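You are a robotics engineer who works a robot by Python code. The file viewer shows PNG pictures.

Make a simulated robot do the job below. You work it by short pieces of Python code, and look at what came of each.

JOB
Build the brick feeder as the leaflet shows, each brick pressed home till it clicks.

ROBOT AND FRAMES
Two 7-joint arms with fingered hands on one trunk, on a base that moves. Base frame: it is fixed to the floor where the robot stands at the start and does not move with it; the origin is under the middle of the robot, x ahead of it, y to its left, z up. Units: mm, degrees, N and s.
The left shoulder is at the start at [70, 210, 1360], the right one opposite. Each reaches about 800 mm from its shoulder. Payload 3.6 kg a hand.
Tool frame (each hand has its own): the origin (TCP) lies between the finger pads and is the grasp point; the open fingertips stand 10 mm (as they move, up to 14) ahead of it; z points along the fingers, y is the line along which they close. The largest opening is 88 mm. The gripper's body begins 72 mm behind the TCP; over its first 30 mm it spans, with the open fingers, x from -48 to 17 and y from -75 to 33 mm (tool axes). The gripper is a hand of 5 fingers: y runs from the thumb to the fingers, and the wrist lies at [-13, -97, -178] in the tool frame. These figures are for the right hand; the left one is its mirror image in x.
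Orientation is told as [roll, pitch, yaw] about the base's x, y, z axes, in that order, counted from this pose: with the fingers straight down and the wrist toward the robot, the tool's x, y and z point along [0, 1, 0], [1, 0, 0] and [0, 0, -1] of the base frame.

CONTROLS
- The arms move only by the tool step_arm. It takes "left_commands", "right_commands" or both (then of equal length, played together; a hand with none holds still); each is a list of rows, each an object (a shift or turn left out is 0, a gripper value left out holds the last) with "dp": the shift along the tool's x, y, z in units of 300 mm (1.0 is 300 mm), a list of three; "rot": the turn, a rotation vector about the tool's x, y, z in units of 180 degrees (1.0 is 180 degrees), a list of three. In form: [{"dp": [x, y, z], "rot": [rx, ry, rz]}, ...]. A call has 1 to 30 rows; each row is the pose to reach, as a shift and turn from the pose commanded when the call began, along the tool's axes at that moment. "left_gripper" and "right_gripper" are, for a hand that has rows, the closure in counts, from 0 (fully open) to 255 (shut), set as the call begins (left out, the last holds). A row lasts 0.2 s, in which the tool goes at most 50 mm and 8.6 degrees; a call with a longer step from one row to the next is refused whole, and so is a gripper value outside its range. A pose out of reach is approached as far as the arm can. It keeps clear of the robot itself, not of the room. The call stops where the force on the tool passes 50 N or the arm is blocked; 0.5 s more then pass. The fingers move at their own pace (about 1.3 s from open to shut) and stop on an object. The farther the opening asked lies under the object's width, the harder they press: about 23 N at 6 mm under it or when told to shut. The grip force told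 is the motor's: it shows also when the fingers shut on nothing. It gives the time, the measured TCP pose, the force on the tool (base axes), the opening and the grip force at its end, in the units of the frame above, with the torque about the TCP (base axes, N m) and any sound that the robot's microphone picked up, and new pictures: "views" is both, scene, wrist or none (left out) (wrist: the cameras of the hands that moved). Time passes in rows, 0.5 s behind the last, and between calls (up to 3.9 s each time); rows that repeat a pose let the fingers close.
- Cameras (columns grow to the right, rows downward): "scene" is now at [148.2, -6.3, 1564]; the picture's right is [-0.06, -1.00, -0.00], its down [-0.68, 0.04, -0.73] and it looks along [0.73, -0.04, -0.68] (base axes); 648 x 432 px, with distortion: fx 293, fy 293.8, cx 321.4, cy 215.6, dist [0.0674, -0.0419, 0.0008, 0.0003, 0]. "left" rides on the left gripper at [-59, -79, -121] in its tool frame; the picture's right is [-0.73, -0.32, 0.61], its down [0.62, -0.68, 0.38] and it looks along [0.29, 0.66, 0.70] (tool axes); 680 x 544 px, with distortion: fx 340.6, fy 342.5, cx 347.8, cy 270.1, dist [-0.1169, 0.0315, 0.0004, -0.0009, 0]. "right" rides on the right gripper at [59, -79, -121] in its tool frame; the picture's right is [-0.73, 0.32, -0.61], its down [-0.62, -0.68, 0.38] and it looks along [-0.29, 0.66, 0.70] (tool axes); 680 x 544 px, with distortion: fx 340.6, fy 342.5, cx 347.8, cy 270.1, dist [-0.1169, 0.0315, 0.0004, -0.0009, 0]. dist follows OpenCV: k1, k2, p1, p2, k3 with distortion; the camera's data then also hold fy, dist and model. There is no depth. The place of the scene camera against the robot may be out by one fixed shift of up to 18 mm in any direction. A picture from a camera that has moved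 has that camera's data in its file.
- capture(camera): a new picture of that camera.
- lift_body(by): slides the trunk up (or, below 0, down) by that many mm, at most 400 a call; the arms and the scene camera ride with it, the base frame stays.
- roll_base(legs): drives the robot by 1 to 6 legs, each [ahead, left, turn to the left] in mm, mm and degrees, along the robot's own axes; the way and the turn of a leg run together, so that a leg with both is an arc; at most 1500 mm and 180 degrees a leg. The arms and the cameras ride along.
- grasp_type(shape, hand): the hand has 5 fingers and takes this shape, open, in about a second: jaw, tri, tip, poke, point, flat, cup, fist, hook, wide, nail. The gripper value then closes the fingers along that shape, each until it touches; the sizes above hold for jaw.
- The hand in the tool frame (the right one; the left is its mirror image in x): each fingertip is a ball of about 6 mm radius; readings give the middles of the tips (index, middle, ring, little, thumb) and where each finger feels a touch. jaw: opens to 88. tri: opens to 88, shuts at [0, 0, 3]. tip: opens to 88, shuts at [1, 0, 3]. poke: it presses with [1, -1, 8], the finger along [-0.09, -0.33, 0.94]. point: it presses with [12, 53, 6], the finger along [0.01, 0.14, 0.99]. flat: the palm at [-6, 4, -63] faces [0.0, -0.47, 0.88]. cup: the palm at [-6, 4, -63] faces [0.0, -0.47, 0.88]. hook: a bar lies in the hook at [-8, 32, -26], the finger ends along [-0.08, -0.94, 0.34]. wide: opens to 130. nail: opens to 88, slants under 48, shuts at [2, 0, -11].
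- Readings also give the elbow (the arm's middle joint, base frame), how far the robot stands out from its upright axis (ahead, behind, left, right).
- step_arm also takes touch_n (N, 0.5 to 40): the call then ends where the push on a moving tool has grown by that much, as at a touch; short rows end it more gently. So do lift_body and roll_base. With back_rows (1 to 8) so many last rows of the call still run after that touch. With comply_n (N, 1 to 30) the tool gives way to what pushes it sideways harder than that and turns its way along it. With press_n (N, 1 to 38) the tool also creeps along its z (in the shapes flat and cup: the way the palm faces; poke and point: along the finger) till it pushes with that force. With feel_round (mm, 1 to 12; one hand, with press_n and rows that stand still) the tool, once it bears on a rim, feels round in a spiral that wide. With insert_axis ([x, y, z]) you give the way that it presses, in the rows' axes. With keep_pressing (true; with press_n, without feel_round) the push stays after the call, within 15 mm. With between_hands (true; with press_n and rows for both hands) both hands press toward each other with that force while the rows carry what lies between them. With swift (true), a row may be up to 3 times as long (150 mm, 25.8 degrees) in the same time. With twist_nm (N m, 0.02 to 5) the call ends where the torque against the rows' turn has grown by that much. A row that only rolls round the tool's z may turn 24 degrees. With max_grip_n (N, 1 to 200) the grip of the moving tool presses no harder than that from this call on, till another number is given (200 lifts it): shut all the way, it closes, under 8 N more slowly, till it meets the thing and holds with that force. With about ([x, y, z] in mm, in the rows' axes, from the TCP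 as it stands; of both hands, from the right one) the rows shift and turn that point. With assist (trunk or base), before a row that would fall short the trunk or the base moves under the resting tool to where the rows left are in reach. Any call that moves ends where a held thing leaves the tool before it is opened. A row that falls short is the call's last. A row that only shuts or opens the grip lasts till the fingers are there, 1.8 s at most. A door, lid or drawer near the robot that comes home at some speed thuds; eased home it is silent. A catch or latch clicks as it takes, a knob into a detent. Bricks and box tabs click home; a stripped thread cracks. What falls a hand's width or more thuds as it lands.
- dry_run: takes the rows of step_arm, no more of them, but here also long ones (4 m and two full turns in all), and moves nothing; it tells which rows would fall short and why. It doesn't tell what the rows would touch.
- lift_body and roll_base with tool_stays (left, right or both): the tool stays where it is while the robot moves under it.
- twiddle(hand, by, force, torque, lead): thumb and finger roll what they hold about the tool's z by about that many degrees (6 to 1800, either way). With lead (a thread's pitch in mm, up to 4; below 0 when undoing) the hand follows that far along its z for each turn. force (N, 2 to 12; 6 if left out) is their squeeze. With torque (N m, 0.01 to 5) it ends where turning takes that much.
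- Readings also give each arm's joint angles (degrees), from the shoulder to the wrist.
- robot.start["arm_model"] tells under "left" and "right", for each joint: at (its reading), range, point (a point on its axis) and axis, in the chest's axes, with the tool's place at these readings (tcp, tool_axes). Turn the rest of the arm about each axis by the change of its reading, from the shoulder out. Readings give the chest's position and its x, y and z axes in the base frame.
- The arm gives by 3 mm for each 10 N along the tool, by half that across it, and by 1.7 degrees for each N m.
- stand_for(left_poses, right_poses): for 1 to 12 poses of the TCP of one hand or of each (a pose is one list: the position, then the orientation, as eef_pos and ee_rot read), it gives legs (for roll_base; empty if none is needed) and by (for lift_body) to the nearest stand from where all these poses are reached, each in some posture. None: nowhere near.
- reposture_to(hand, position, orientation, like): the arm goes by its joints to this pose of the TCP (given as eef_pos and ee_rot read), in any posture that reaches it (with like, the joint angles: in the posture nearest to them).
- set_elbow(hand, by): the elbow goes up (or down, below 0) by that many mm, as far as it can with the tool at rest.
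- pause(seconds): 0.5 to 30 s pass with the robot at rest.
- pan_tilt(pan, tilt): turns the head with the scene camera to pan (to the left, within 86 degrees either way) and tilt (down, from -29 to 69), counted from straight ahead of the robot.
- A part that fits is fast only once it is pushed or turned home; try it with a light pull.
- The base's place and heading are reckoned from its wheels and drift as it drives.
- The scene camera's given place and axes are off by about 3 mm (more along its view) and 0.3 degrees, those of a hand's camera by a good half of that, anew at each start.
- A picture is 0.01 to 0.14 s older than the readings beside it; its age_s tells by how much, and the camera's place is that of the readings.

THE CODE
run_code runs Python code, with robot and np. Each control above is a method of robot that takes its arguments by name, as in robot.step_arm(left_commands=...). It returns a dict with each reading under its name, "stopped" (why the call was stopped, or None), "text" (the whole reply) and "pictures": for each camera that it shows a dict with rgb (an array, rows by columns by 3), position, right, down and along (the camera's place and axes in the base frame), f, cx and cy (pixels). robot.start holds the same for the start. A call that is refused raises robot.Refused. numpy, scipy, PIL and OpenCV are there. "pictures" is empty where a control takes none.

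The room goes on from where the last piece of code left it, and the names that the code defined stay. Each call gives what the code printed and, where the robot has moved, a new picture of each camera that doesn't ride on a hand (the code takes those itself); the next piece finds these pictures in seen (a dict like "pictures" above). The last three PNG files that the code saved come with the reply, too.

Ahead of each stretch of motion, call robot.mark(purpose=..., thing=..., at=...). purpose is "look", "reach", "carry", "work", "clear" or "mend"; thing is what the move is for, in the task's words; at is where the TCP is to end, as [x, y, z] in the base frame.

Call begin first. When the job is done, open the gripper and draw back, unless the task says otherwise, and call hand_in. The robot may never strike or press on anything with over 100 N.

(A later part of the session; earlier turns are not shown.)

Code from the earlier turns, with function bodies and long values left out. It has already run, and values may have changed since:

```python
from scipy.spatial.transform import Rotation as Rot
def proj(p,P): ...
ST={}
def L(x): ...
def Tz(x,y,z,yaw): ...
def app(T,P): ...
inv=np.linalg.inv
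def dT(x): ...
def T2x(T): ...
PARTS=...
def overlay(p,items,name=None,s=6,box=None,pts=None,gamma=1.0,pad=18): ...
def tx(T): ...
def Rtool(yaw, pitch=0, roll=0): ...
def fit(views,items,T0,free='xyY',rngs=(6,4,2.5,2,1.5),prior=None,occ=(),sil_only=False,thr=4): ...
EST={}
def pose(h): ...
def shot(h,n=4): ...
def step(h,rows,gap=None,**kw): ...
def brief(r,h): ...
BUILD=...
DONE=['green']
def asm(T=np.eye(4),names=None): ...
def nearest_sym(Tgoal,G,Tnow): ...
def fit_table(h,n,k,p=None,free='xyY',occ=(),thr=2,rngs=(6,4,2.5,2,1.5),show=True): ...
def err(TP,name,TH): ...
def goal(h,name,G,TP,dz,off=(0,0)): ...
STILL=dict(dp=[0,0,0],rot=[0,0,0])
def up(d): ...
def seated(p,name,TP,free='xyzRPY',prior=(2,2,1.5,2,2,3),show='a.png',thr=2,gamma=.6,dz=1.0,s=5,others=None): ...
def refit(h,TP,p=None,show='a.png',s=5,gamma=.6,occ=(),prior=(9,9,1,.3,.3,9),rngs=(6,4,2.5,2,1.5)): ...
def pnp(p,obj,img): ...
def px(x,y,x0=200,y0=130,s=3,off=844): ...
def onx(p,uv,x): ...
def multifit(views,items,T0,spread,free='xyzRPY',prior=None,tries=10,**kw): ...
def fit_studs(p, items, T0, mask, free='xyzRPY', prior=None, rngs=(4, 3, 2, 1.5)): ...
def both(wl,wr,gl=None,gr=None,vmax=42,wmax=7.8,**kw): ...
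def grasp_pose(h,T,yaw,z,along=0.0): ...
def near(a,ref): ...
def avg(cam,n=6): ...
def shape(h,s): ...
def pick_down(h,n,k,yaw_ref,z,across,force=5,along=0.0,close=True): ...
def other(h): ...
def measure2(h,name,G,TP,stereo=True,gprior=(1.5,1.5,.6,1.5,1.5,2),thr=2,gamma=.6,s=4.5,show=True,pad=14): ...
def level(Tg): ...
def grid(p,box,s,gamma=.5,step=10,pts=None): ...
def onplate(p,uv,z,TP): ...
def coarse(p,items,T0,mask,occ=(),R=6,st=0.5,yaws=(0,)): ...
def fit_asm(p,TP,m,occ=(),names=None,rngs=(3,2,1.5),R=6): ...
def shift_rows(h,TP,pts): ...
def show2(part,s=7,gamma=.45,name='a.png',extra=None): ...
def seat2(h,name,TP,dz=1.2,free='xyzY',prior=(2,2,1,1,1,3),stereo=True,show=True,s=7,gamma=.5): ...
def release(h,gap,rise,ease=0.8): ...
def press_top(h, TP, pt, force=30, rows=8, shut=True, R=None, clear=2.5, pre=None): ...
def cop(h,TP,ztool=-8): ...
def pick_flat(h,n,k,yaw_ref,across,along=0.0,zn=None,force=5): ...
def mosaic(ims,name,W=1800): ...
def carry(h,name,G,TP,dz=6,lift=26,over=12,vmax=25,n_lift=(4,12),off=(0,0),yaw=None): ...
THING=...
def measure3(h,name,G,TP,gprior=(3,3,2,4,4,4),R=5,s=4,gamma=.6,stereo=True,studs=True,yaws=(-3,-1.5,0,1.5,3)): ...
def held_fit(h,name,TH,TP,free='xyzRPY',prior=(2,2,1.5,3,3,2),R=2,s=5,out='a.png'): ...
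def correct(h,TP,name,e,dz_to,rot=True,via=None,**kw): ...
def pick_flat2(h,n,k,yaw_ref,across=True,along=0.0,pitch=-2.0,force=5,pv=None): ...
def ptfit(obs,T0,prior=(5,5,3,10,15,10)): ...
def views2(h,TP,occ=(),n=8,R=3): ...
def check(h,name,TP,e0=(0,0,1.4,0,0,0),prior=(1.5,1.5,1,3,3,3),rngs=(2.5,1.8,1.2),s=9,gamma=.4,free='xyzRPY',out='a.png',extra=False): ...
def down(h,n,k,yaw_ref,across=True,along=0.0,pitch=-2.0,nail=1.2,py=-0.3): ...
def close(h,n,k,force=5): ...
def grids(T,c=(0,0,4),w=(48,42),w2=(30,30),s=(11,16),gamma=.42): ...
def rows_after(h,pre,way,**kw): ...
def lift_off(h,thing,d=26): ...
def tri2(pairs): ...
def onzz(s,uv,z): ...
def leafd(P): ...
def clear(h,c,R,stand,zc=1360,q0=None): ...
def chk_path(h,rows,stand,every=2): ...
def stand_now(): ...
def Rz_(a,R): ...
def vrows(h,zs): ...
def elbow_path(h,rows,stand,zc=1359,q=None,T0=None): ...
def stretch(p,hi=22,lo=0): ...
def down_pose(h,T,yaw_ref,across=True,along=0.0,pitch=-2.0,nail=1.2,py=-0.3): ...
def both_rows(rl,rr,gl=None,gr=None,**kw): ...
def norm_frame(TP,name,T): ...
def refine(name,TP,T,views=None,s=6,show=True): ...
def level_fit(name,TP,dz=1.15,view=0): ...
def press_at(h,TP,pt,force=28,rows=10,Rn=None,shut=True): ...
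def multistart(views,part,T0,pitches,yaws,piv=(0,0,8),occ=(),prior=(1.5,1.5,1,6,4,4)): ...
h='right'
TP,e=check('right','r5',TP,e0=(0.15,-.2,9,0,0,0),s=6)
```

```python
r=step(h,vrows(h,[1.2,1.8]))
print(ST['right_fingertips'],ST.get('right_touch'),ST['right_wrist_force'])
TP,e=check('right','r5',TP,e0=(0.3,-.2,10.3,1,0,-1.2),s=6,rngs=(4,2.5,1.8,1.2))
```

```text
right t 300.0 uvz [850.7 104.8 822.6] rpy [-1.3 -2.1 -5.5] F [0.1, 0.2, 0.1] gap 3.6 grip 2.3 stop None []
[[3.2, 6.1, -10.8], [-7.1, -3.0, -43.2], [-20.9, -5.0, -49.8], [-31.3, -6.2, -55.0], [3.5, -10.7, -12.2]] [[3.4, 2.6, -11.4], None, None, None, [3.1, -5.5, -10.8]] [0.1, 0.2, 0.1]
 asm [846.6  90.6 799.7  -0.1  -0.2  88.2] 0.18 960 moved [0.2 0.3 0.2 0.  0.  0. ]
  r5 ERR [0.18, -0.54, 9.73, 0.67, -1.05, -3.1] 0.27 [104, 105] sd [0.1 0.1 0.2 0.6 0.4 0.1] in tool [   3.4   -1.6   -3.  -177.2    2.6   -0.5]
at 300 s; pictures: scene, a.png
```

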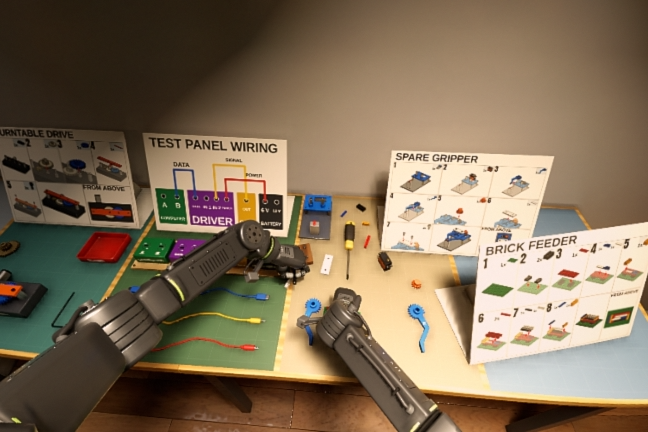

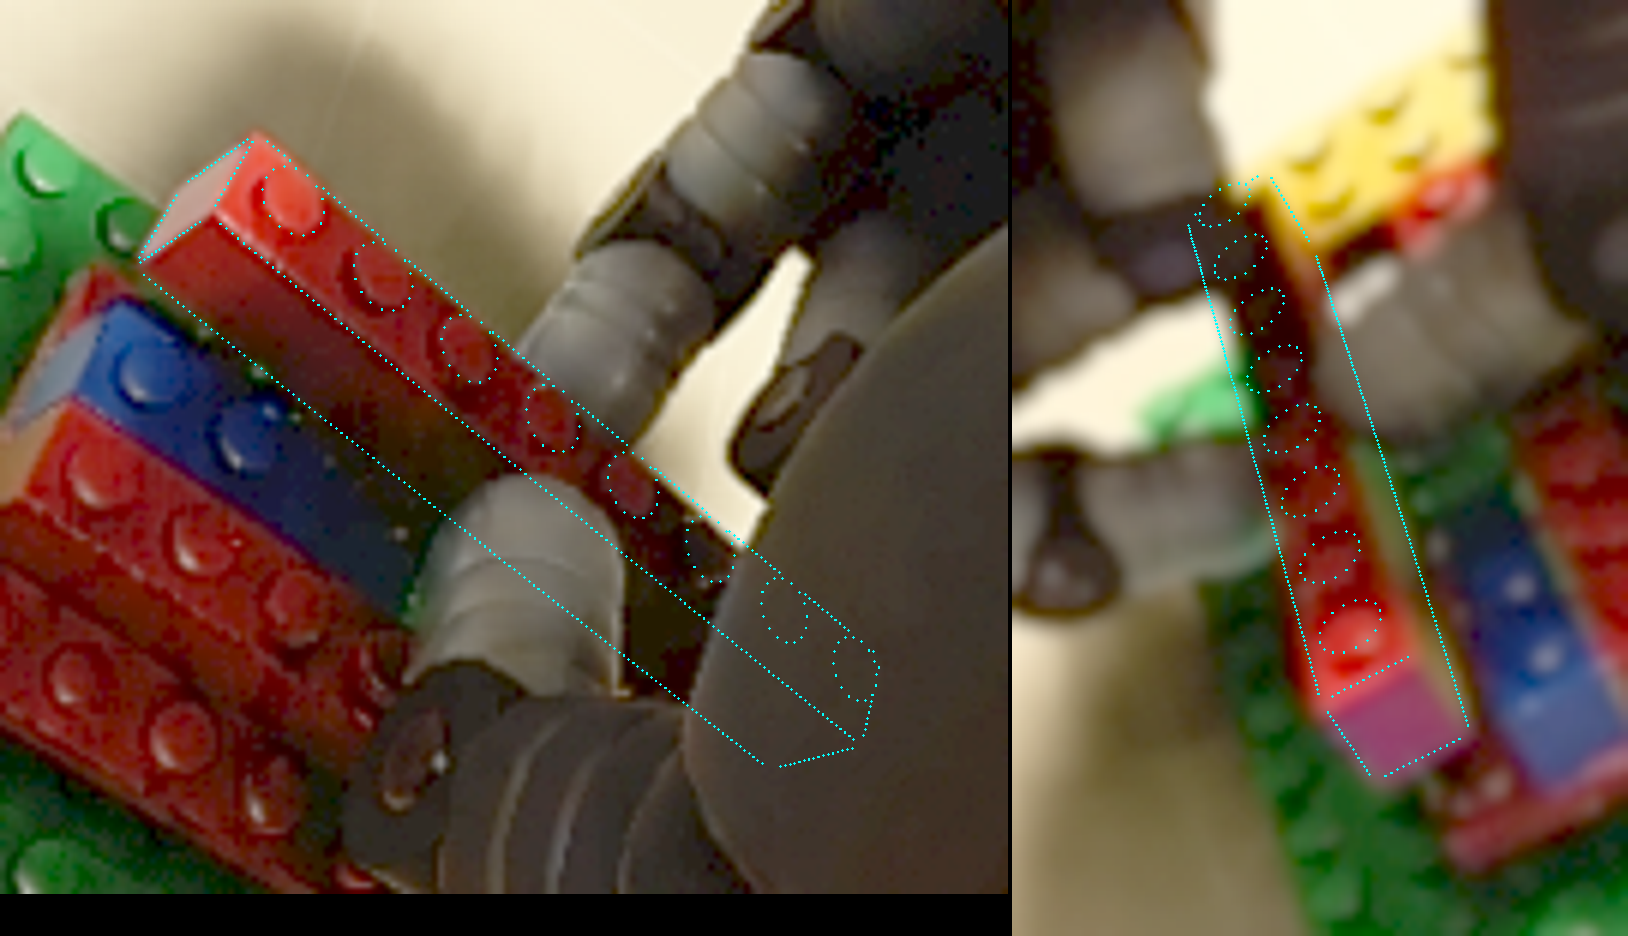

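```python
r=correct(h,TP,'r5',[0.1,-0.25,9.85,0,0,-3.05],9.3,via=[10.0,9.9])
print(ST['right_fingertips'],ST.get('right_touch'),ST['right_wrist_force'])
TP,e=check('right','r5',TP,e0=(0.1,-.3,9.3,1,0,0),s=6)
```

```text
right t 301.0 uvz [850.7 104.7 822. ] rpy [-1.1 -2.1 -2.4] F [-0.4, 0.2, 0.4] gap 3.6 grip 1.8 stop None []
[[3.2, 6.1, -10.8], [-7.1, -3.0, -43.2], [-20.9, -5.0, -49.8], [-31.3, -6.2, -55.0], [3.5, -10.7, -12.2]] [[3.8, 1.9, -10.4], None, None, None, [2.4, -6.2, -11.6]] [-0.4, 0.2, 0.4]
 asm [846.4  90.8 799.2  -0.2  -0.   88.3] 0.14 908 moved [-0.3 -0.2 -0.4 -0.1  0.2  0.1]
  r5 ERR [0.25, 0.02, 9.65, 2.33, -1.17, -0.31] 0.22 [98, 97] sd [0.1 0.1 0.2 0.6 0.4 0.1] in tool [   3.4   -1.8   -3.  -175.8    2.3   -0.4]
at 301 s; pictures: scene, a.png
```

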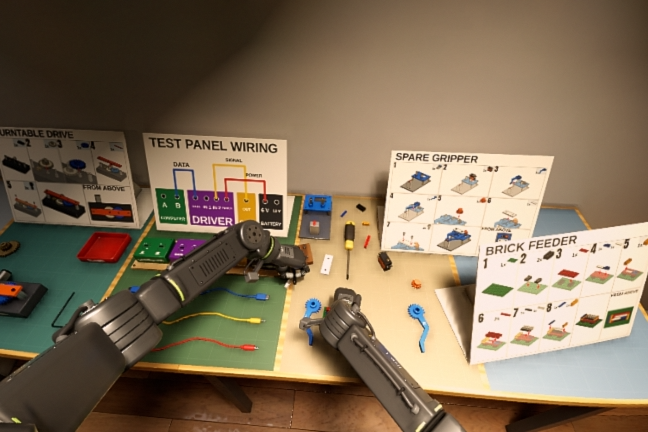

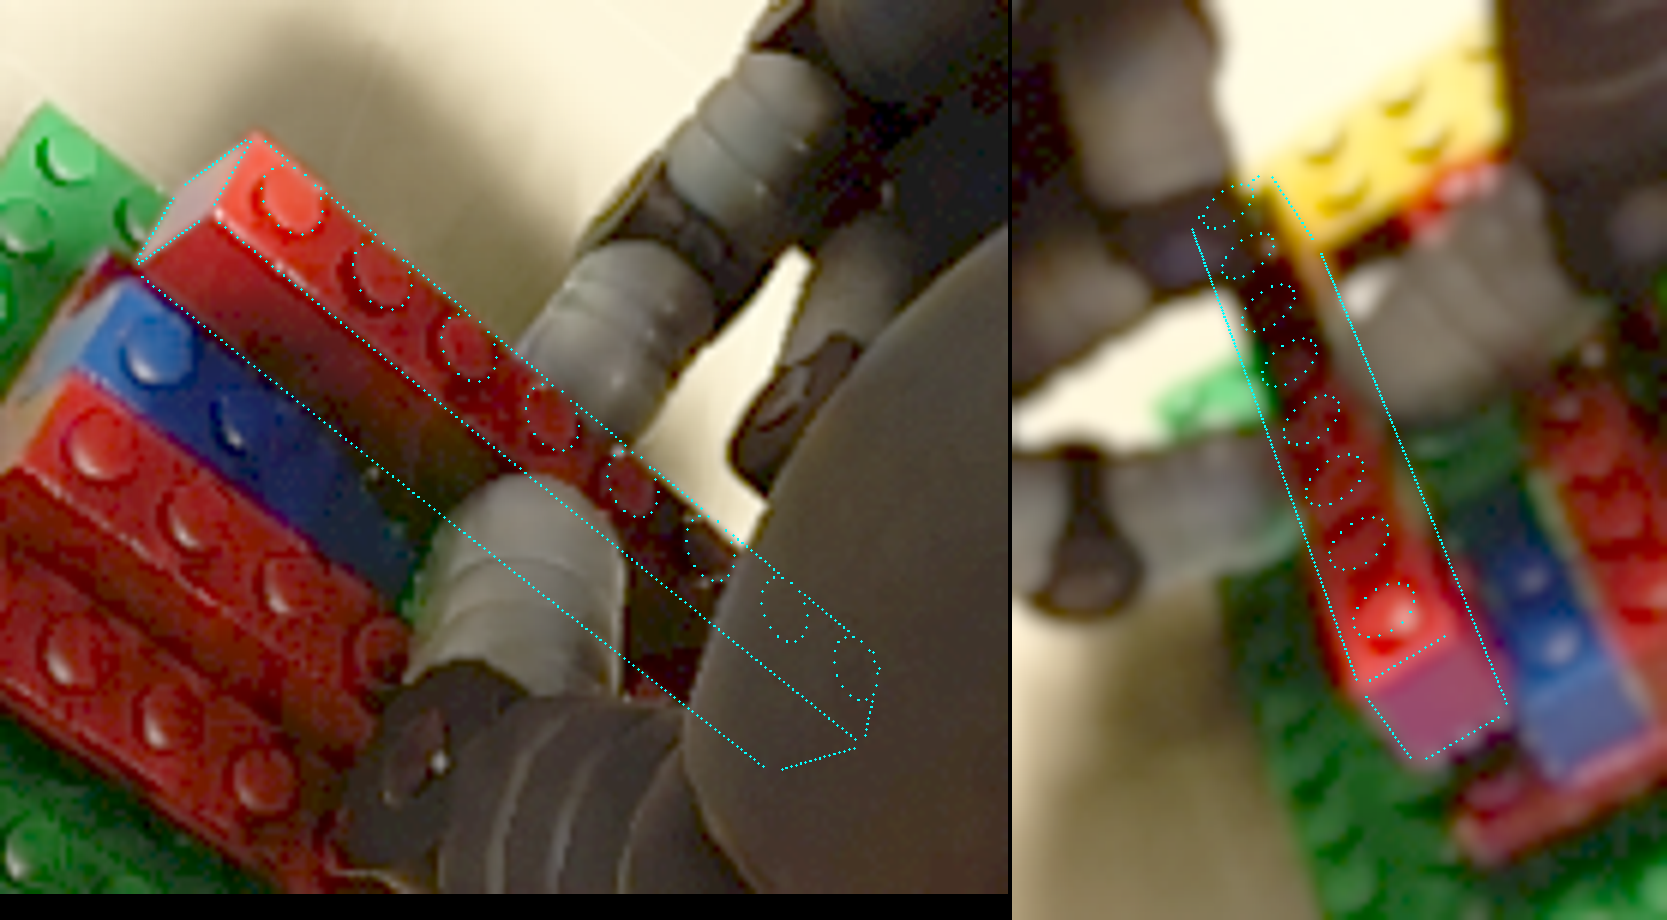

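```python
r=step(h,shift_rows(h,TP,[(0,-.25,0),(0,-.25,-.45)]))
print(ST['right_fingertips'],ST.get('right_touch'),ST['right_wrist_force'])
r=step(h,[STILL]*2,gap=7.5,max_grip_n=5)
print(ST['right_fingertips'],ST.get('right_touch'),ST['right_wrist_force'],ST.get('heard') if 'heard' in r else '')
TP,e=check('right','r5',TP,e0=(0.1,-.3,1.5,0,0,0),s=6,rngs=(4,2.5,1.8,1.2))
```

```text
right t 302.4 uvz [850.5 105.5 821.5] rpy [-1.1 -2.  -2.5] F [0.3, 0.2, 1.5] gap 3.2 grip 2.0 stop None []
[[3.2, 6.1, -10.8], [-7.1, -3.0, -43.2], [-20.9, -5.0, -49.8], [-31.3, -6.2, -55.0], [2.1, -11.5, -11.4]] [[3.3, 2.2, -9.8], None, None, None, [1.4, -10.5, -9.0]] [0.3, 0.2, 1.5]
right t 303.7 uvz [850.4 105.8 821.5] rpy [-1.  -2.  -2.5] F [0.34, -0.21, 1.23] gap 8.0 grip 0.1 stop None []
[[3.3, 7.6, -9.9], [-7.1, -3.0, -43.2], [-20.9, -5.0, -49.8], [-31.3, -6.2, -55.0], [2.5, -14.0, -12.2]] [None, None, None, None, [-0.7, -21.0, -6.9]] [0.8, -0.2, 0.7] 
 asm [844.6  88.7 799.3  -0.2  -0.1  88.4] 0.15 888 moved [-1.8  2.1  0.1  0.  -0.1  0.2]
  r5 ERR [-0.16, -0.32, 1.86, 3.13, -0.11, 0.58] 0.24 [63, 108] sd [0.1 0.1 0.2 0.9 0.5 0.2] in tool [   1.6   -4.9    4.1 -175.     1.3   -1.5]
at 304 s; pictures: scene, a.png
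```

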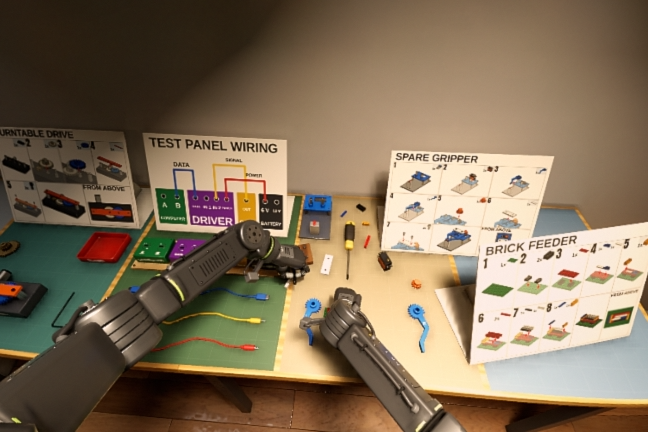

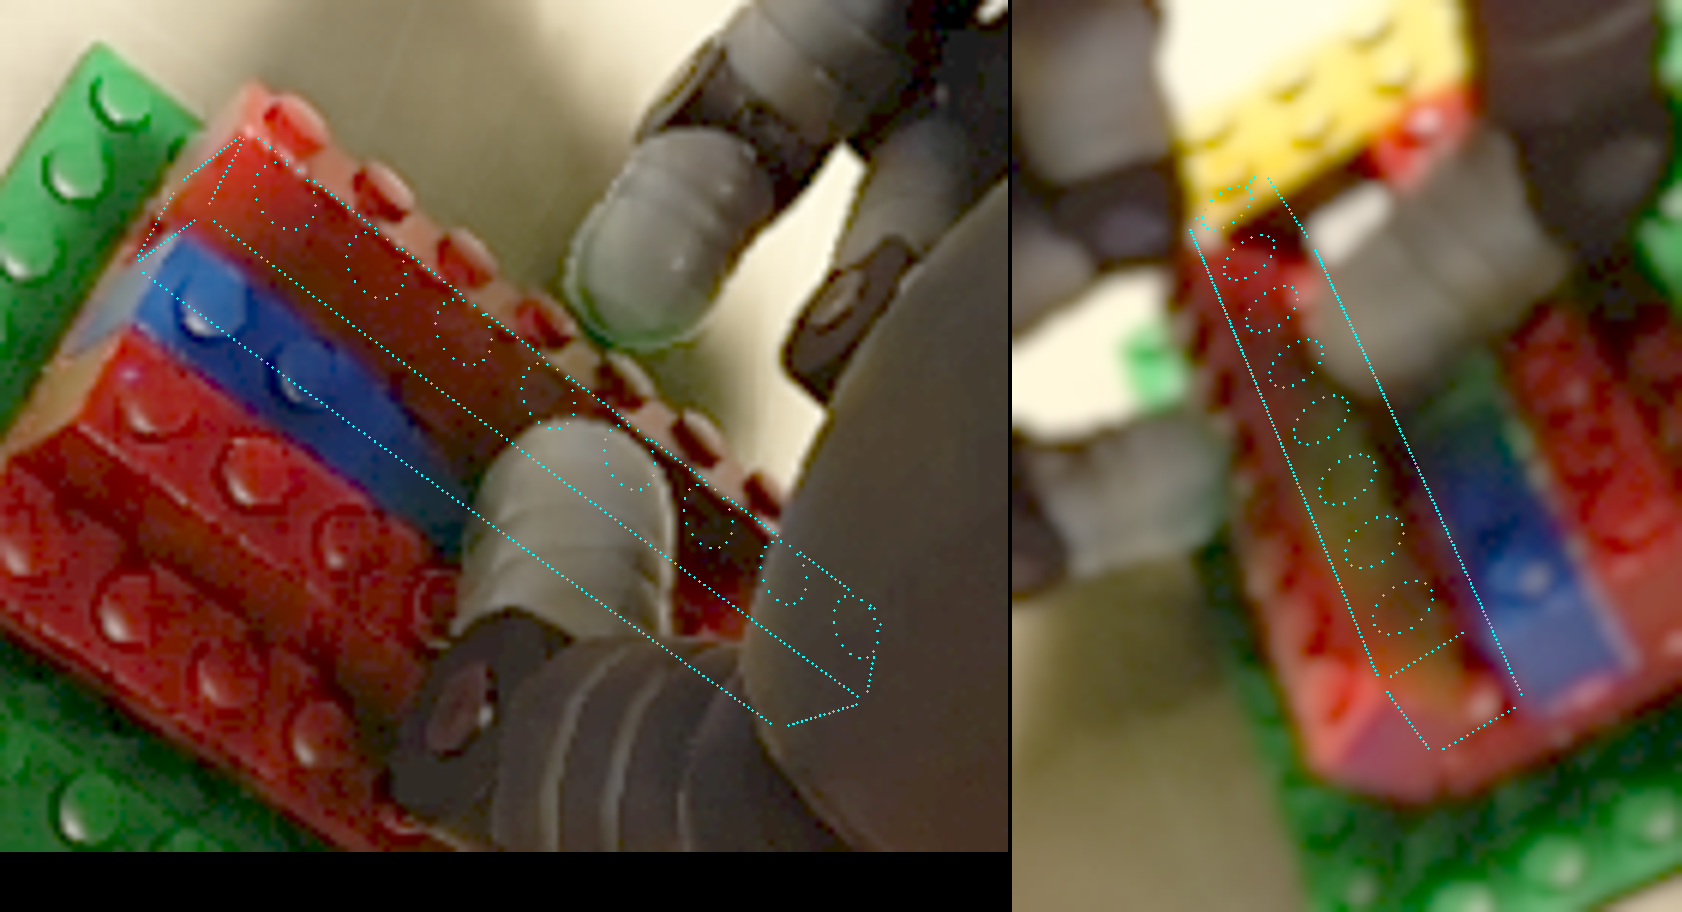

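```python
vs=measure2.views; part=PARTS['r18']
best=[]
for roll in (15,25,35,45):
  for dy in (-1,-3,-5):
    for dz in (2,4,6):
        T0=TP@Tz(0,dy,dz,0)@BUILD['r5'][1]@dT(np.r_[0,0,0,roll,0,0])
        try:
            T=fit(vs,part,T0,free='xyzRPY',prior=(3,3,3,15,4,4),thr=2,rngs=(4,3,2,1.5),occ=asm(TP))
            best.append((fit.med,fit.n,err(TP,'r5',T),T))
        except Exception as ex: pass
best.sort(key=lambda b:b[0]/b[1])
for b in best[:10]: print(b[:3])
measure2.TH=best[0][3]; show2(part,s=7)
```

```text
(0.23, 308, [0.16, -2.87, 1.35, 31.85, 1.59, -0.57])
(0.28, 313, [0.36, -2.99, 0.57, 32.5, -0.21, 0.4])
(0.28, 312, [0.36, -3.0, 0.58, 32.47, -0.2, 0.4])
(0.28, 312, [0.37, -2.99, 0.57, 32.57, -0.23, 0.42])
(0.28, 312, [0.37, -2.97, 0.57, 32.71, -0.23, 0.43])
(0.28, 308, [0.25, -2.93, 0.94, 32.34, 0.68, -0.09])
(0.29, 314, [0.34, -2.97, 0.62, 32.69, -0.07, 0.32])
(0.29, 313, [0.37, -2.98, 0.57, 32.61, -0.23, 0.42])
(0.29, 313, [0.37, -2.98, 0.58, 32.63, -0.22, 0.42])
(0.29, 311, [0.36, -2.99, 0.58, 32.54, -0.2, 0.41])
at 304 s; pictures: a.png
```

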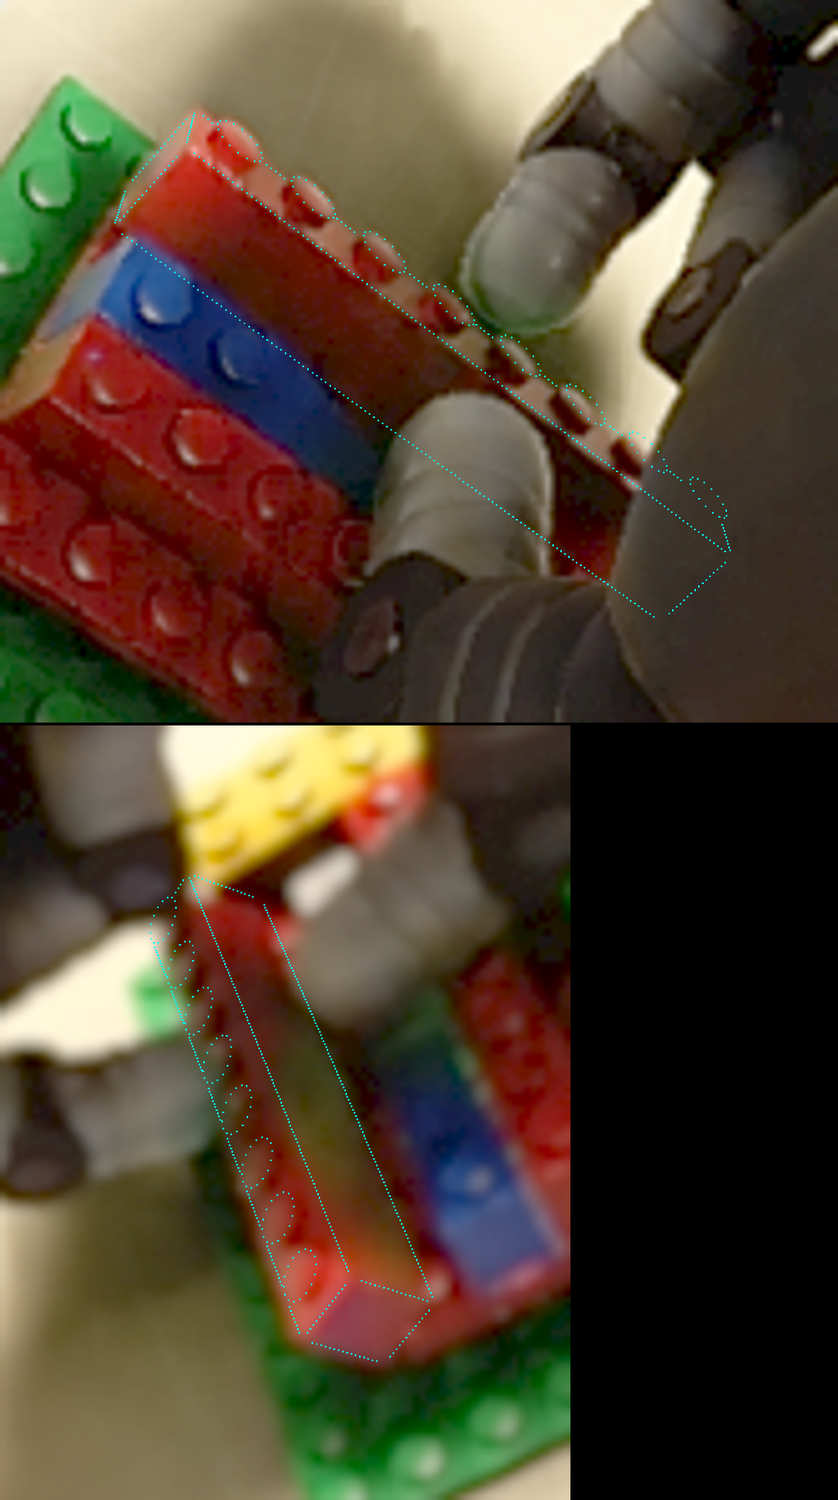

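```python
Tn=TP@BUILD['r5'][1]
tips=np.array(ST['right_fingertips'])
for i in (0,1,4): print(i,app(inv(Tn)@EST['right'],tips[i]).round(1))
print('thumb touch',app(inv(Tn)@EST['right'],np.array(ST['right_touch'][4])).round(1))
print(T2x(inv(Tn)@EST['right']))
p,q=vs[0][0],vs[1][0]
ims=[]
for v in (p,q):
    pts=[]
    for i in (0,4):
        c=app(EST['right'],tips[i]); d=c-np.array(v['position']); d/=np.linalg.norm(d)
        a=np.cross(d,[0,0,1]); a/=np.linalg.norm(a); b=np.cross(d,a)
        pts+= [c+6*(np.cos(t)*a+np.sin(t)*b) for t in np.linspace(0,6.28,24)]+[c]
    ims.append(overlay(v,[(part,measure2.TH)],s=9 if v is p else 11,gamma=.45,pts=np.array(pts),pad=22))
mosaic(ims,'a.png',W=2400)
```

```text
0 [  1.6 -12.4  16.2]
1 [-7.9 -0.6 49.3]
4 [ 1.2  9.3 17.8]
thumb touch [-2.  16.2 12.4]
[ -1.8  -5.1   6.1 178.1   1.1  -1. ]
at 304 s; pictures: a.png
```

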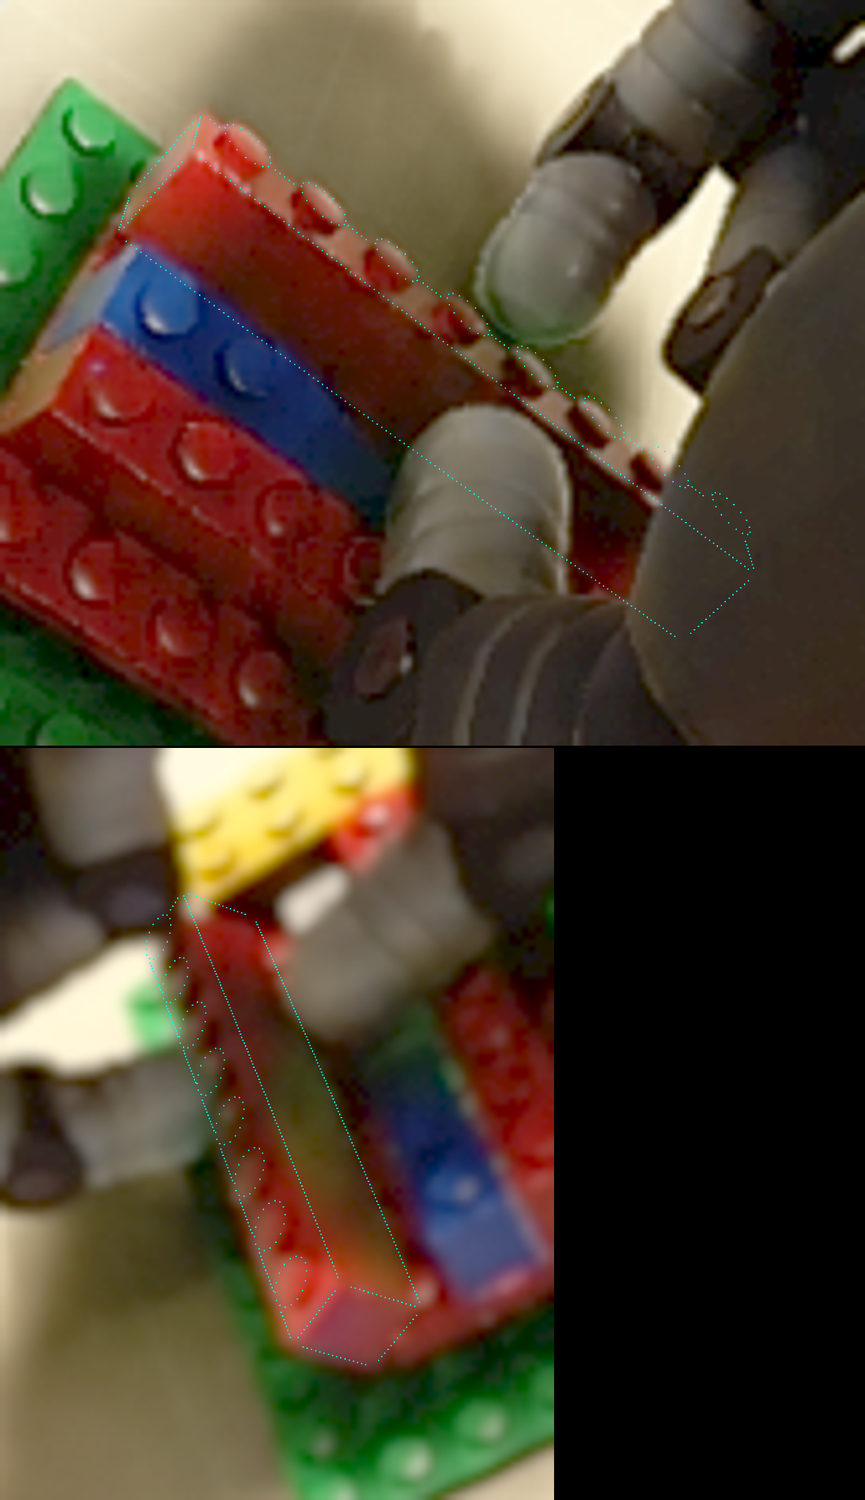

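```python
def ballpts(v,h='right',r=6,idx=(0,4)):
    tips=np.array(ST[h+'_fingertips']); pts=[]
    for i in idx:
        c=app(EST[h],tips[i]); d=c-np.array(v['position']); d/=np.linalg.norm(d)
        a=np.cross(d,[0,0,1]); a/=np.linalg.norm(a); b=np.cross(d,a)
        pts+= [c+r*(np.cos(t)*a+np.sin(t)*b) for t in np.linspace(0,6.28,24)]+[c]
    return proj(v,np.array(pts))
p=shot('right',24); 
c=proj(p,app(EST['right'],tips[0])[None])[0]
im1=overlay(p,[(part,measure2.TH)],s=14,gamma=.5,pts=ballpts(p),box=(int(c[0]-45),int(c[1]-25),int(c[0]+30),int(c[1]+55)))
c=proj(q,app(EST['right'],tips[0])[None])[0]
im2=overlay(q,[(part,measure2.TH)],s=14,gamma=.4,pts=ballpts(q),box=(int(c[0]-25),int(c[1]-35),int(c[0]+50),int(c[1]+45)))
mosaic([im1,im2],'a.png',W=2200)
print(app(inv(Tn),np.array(p['position'])),app(inv(Tn),np.array(q['position'])))
```

```text
[ 61.   77.  123.5] [186.2  14.7 161.2]
at 304 s; pictures: a.png
```

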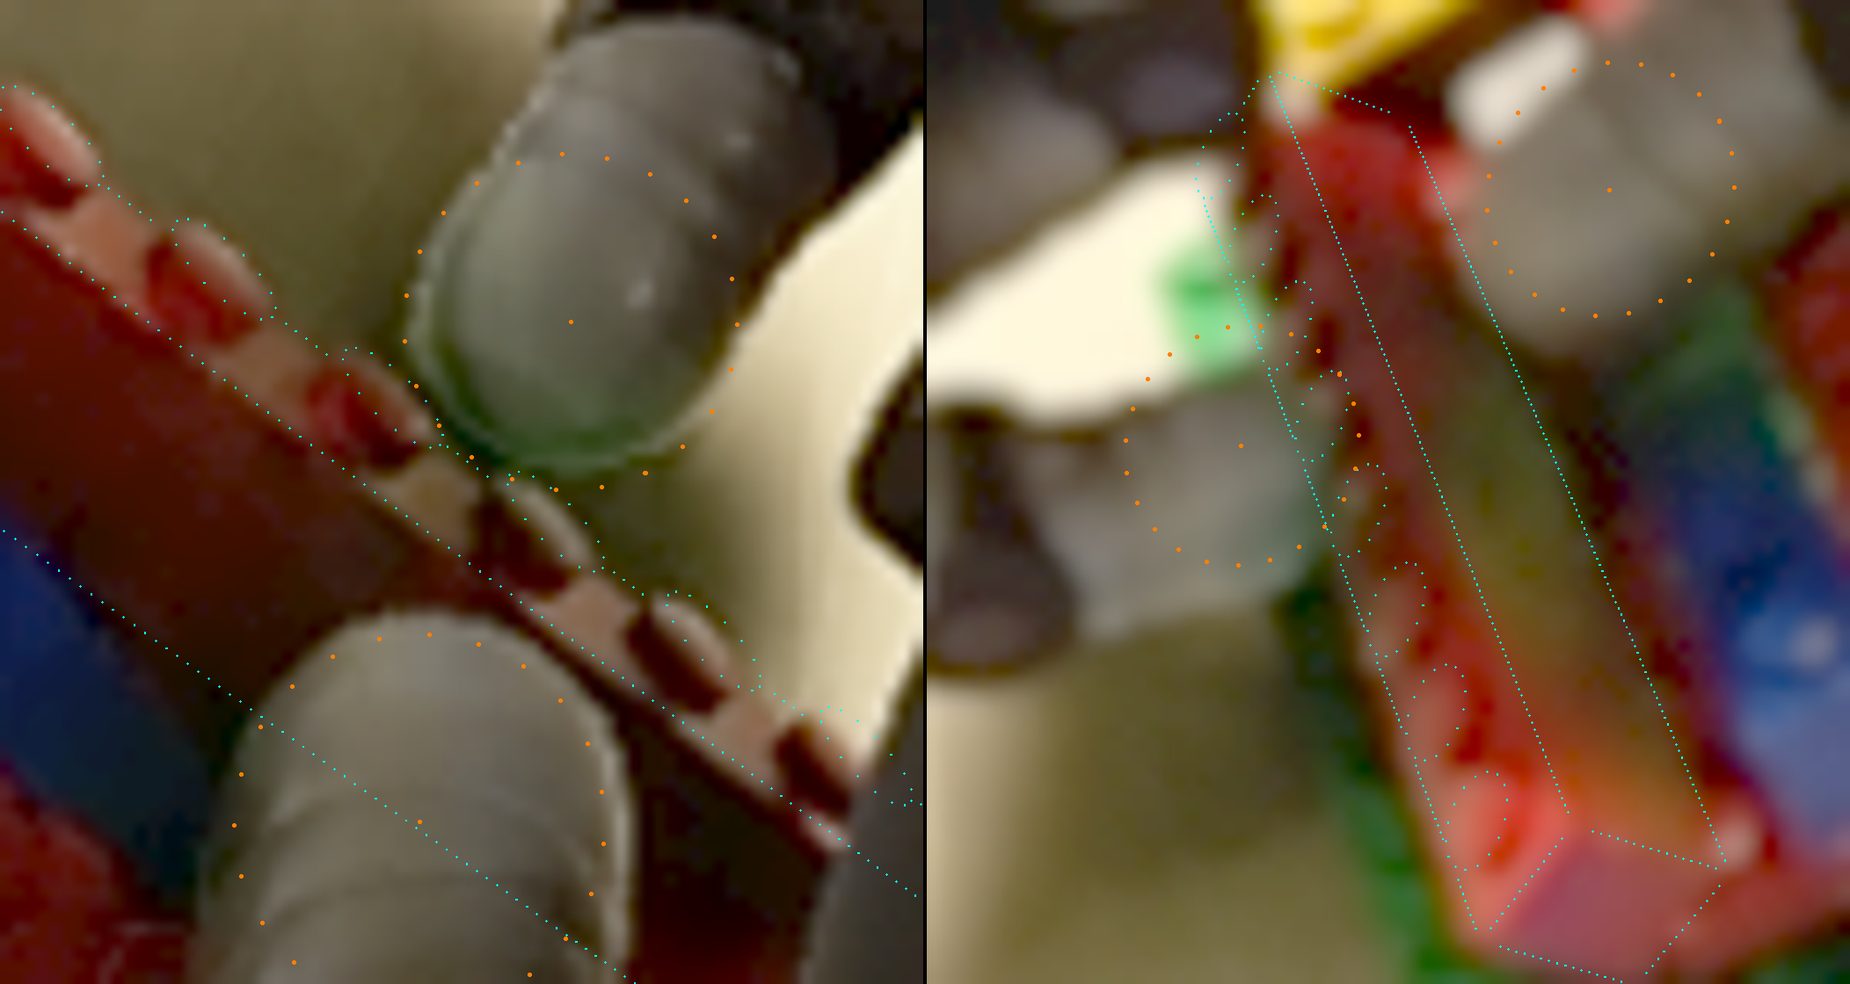

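```python
def ball_rows(h,TP,C,steps):
    p,R=pose(h); rows=[]
    for s in steps:
        Q=Rot.from_rotvec(TP[:3,:3]@np.radians(s[3:6])).as_matrix()
        p1=C+Q@(p-C)+TP[:3,:3]@np.array(s[:3],float)
        rows.append(dict(dp=L(R.T@(p1-p)/300),rot=L(Rot.from_matrix(R.T@Q@R).as_rotvec()/np.pi)))
    return rows
def lean_state(name='r5',rolls=(0,10,20,30),dys=(-1,-3),s=7):
    global TP
    part=PARTS[BUILD[name][0]]
    TP,vs=views2(h,TP,[(part,measure2.TH)],n=10)
    best=[]
    for roll in rolls:
      for dy in dys:
        T0=TP@Tz(0.2,dy,1.2,0)@BUILD[name][1]@dT(np.r_[0,0,0,roll,0,0])
        try:
            T=fit(vs,part,T0,free='xyzRPY',prior=(2,3,1,15,1,3),thr=2,rngs=(4,3,2,1.5),occ=asm(TP)); best.append((fit.med,fit.n,err(TP,name,T),T))
        except Exception as ex: pass
    best.sort(key=lambda b:b[0]/b[1]**2)
    for b in best[:4]: print(b[:3])
    measure2.views=vs; measure2.TH=best[0][3]; show2(part,s=s)
    Tn=TP@BUILD[name][1]; tips=np.array(ST[h+'_fingertips'])
    print('index',app(inv(Tn)@EST[h],tips[0]).round(1),'thumb',app(inv(Tn)@EST[h],tips[4]).round(1),ST.get(h+'_touch'),ST[h+'_wrist_force'])
C=app(EST[h],tips[0])
robot.mark(purpose="mend",thing=THING['r5'],at=L(pose(h)[0]+TP[:3,:3]@[0,9,3]))
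r=step(h,ball_rows(h,TP,C,[(0,0,-.1,3,0,0),(0,0.3,-.2,6,0,0),(0,1.0,-.2,8,0,0),(0,2.0,-.1,8,0,0)]))
lean_state()
```

```text
right t 305.2 uvz [849.7 102.5 822.1] rpy [-1.3  5.8 -2.5] F [-0.1, 0.4, 0.2] gap 9.1 grip 0.1 stop None []
 asm [844.4  87.6 799.2   0.1  -0.4  88.5] 0.2 792 moved [-0.3  1.1 -0.1  0.3 -0.3  0. ]
(0.32, 199, [0.21, -0.51, -0.21, -2.29, 0.84, -0.63])
(0.39, 209, [0.99, 0.48, 3.35, 40.25, -0.34, 0.68])
(0.44, 213, [0.83, 0.27, 2.96, 39.36, -0.15, 0.79])
(0.58, 241, [1.52, 0.13, 4.73, -1.57, -0.86, -1.1])
index [  0.2 -14.1  16.8] thumb [ 1.3  7.8 19.2] None [-0.1, 0.4, 0.2]
at 305 s; pictures: scene, a.png
```

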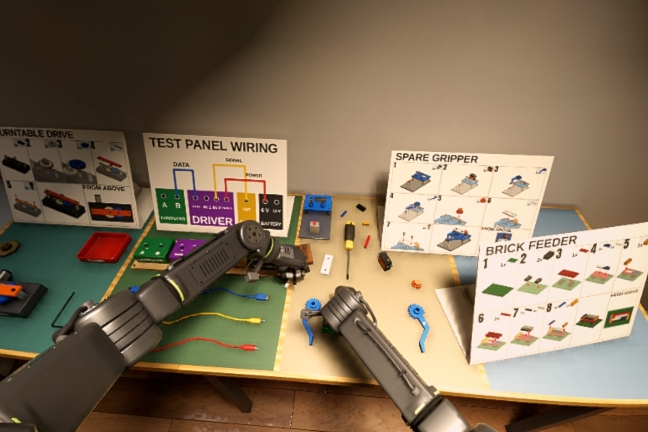

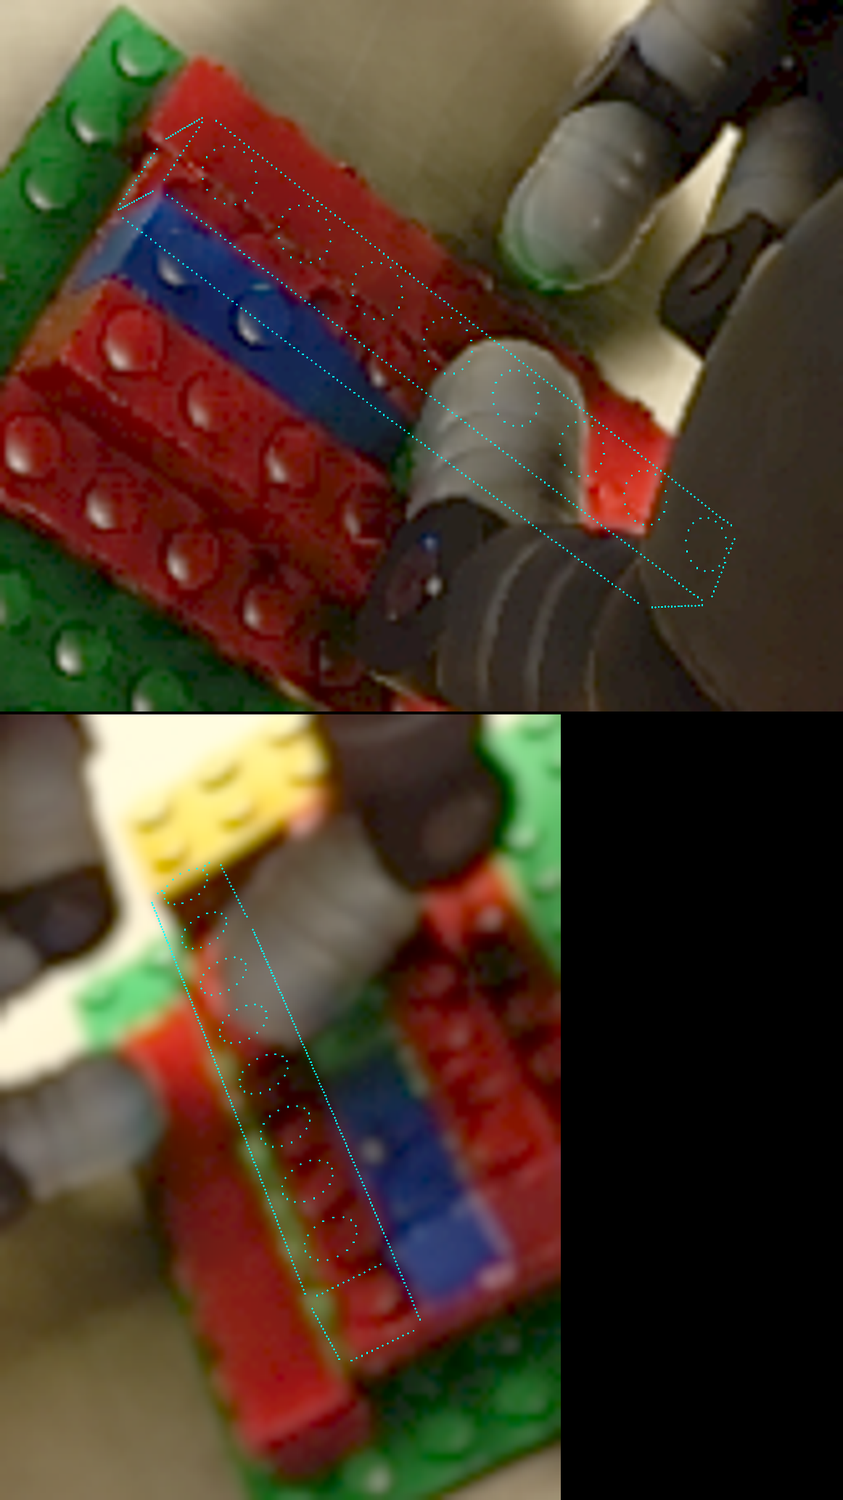

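```python
print(ST['right_fingertips'])
vs=measure2.views
best=[]
for roll in (80,90,100):
  for dy in (-5,-7,-9):
    for dx in (-2,1,4):
        T0=TP@Tz(dx,dy,-7.2,0)@BUILD['r5'][1]@dT(np.r_[0,0,0,roll,0,0])
        try:
            T=fit(vs,part,T0,free='xyzRPY',prior=(4,3,1,10,1,4),thr=2,rngs=(5,4,3,2,1.5),occ=asm(TP))
            best.append((fit.med,fit.n,T2x(inv(TP)@T).round(1).tolist(),T))
        except Exception as ex: pass
best.sort(key=lambda b:b[0]/b[1]**2)
for b in best[:10]: print(b[:3])
measure2.TH=best[0][3]; show2(part,s=7,extra=asm(TP))
for n in DONE: print(n,BUILD[n][0],T2x(BUILD[n][1]).round(1))
```

```text
[[2.2, 10.3, -11.1], [-8.8, -3.1, -39.7], [-21.2, -5.2, -46.7], [-30.1, -7.2, -52.1], [2.9, -11.7, -11.3]]
(0.3, 270, [9.0, -18.0, 8.7, 88.6, 0.7, -0.3])
(0.43, 293, [9.3, -17.8, 9.3, 93.7, 0.3, -0.1])
(0.34, 260, [8.5, -18.7, 7.5, 79.8, 1.2, -0.4])
(0.47, 293, [9.5, -17.7, 9.4, 94.0, 0.1, 0.1])
(0.52, 290, [10.9, -17.6, 10.0, 95.0, 0.7, 0.1])
(0.34, 230, [7.7, -20.0, 6.3, 63.2, 0.4, -0.4])
(0.27, 191, [7.7, -19.0, 7.0, 76.7, 0.7, -0.3])
(0.33, 210, [12.4, -19.7, 8.9, 63.6, 2.9, -0.8])
(0.49, 235, [8.2, -18.5, 7.8, 84.7, 1.0, -0.3])
(0.47, 230, [8.1, -18.6, 7.7, 84.9, 1.0, -0.3])
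green green [0. 0. 0. 0. 0. 0.]
bA b23 [-24.   -4.    3.2   0.    0.   90. ]
bB b23 [24.  -4.   3.2  0.   0.  90. ]
redp redp [ 0.   0.  12.8  0.   0.   0. ]
tile tile [-8. -4. 16.  0.  0.  0.]
slope slope [24. -4. 16.  0.  0.  0.]
o24 o24 [-32.   0.  16.   0.   0.  90.]
r3 r18 [ 8.  4. 16.  0.  0.  0.]
at 305 s; pictures: a.png
```

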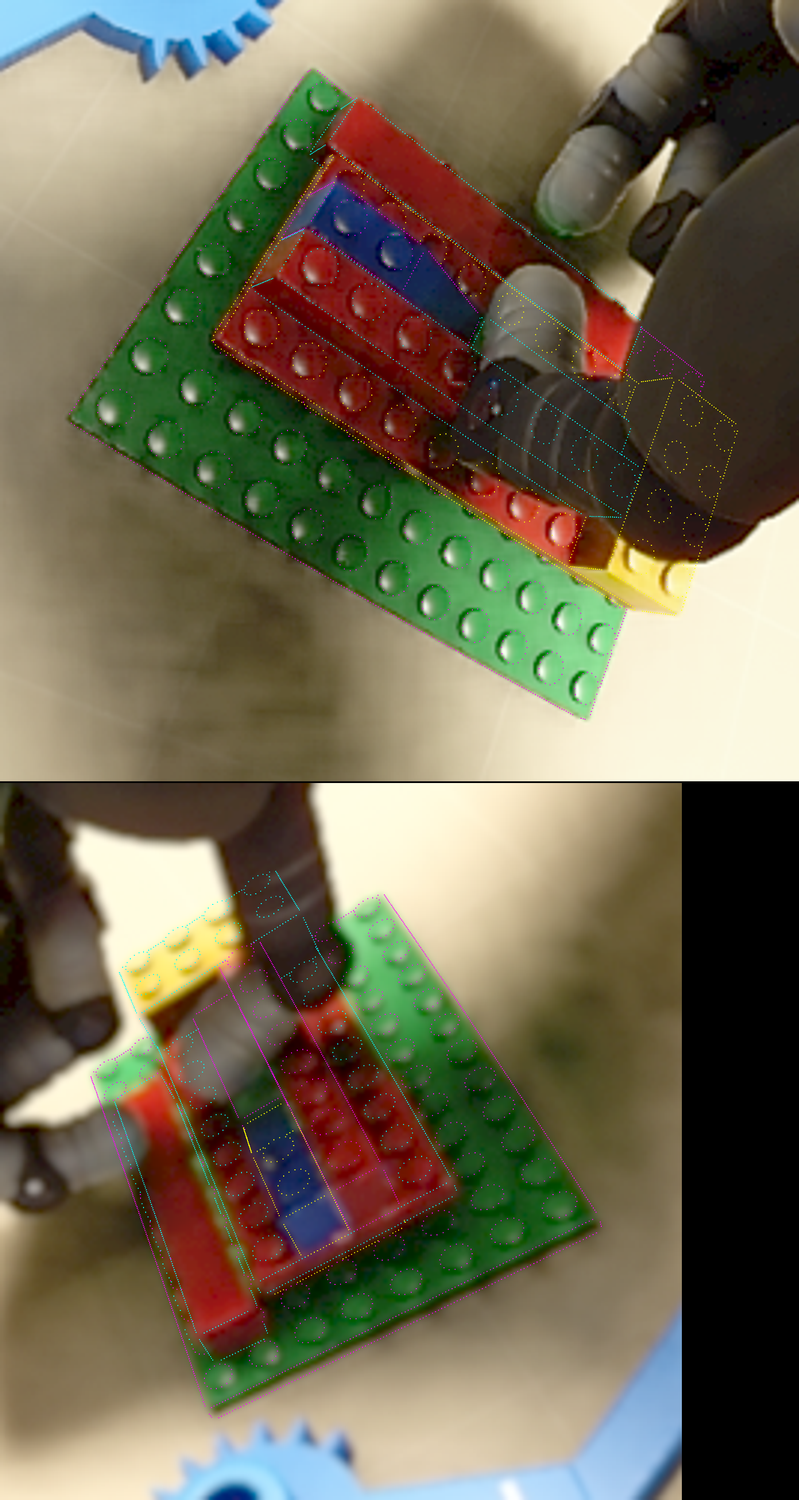

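```python
TR=best[0][3].copy()
def Rlean(a,yaw=None):
    yaw=tx(TP)[5] if yaw is None else yaw
    R0=Rtool(yaw); return Rot.from_rotvec(R0[:,1]*np.radians(a)).as_matrix()@R0
def dry(h,way):
    p0,R0=pose(h); rows=[dict(dp=L(R0.T@(p-p0)/300),rot=L(Rot.from_matrix(R0.T@R).as_rotvec()/np.pi)) for p,R in way]
    r=robot.dry_run(**{h+'_commands':rows}); return r['text']
c=app(TP,[9,-24,11])
print(Rlean(20)[:,2]@TP[:3,:3])
for a in (0,10,20,30):
    print(a,dry('right',[(pose(h)[0]+[0,0,25],pose(h)[1]),(c+[0,0,40],Rlean(a)),(c,Rlean(a))])[:400])
print(ST['right_joint angles'],[j['range'] for j in robot.start['arm_model']['right']['joints']] if 'joints' in robot.start['arm_model']['right'] else robot.start['arm_model']['right'].keys())
```

```text
[-0.   0.3 -0.9]
0 every row is in reach
right fingertips at the last pose, as now bent (base frame): [[1102.0, 739.0, 821.0], [1097.0, 723.0, 850.0], [1102.0, 711.0, 857.0], [1105.0, 702.0, 862.0], [1085.0, 727.0, 821.0]]
10 every row is in reach
right fingertips at the last pose, as now bent (base frame): [[1103.0, 738.0, 822.0], [1100.0, 717.0, 848.0], [1106.0, 704.0, 853.0], [1110.0, 695.0, 856.0], [1086.0, 726.0, 821.0]]
20 right hand would fall short: row 3 (row 3: the arm is stretched; short by 30.0 mm and 0.0 degrees; the last pose is in reach with the trunk moved by -150.0 mm; with assist the robot looks for a place from which the rows are in reach)
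right fingertips at the last pose, as now bent (base frame): [[1104.0, 736.0, 822.0], [1104.0, 712.0, 845.0], [1110.0, 698.0, 847.0], [1113.0, 689.0, 849.0], [1087.0,
30 right hand would fall short: row 2, 3 (row 2: the arm is stretched; short by 3.0 mm and 10.0 degrees; the last pose is in reach with the trunk moved by -200.0 mm; with assist the robot looks for a place from which the rows are in reach)
right fingertips at the last pose, as now bent (base frame): [[1105.0, 734.0, 821.0], [1107.0, 707.0, 841.0], [1113.0, 693.0, 841.0], [1117.0, 684.0, 840.0], [1088
[14.1, 0.1, -41.7, 73.6, -15.6, -63.7, 51.2] dict_keys(['at', 'range', 'point', 'axis', 'slides', 'tcp', 'tool_axes'])
at 305 s; pictures: scene
```

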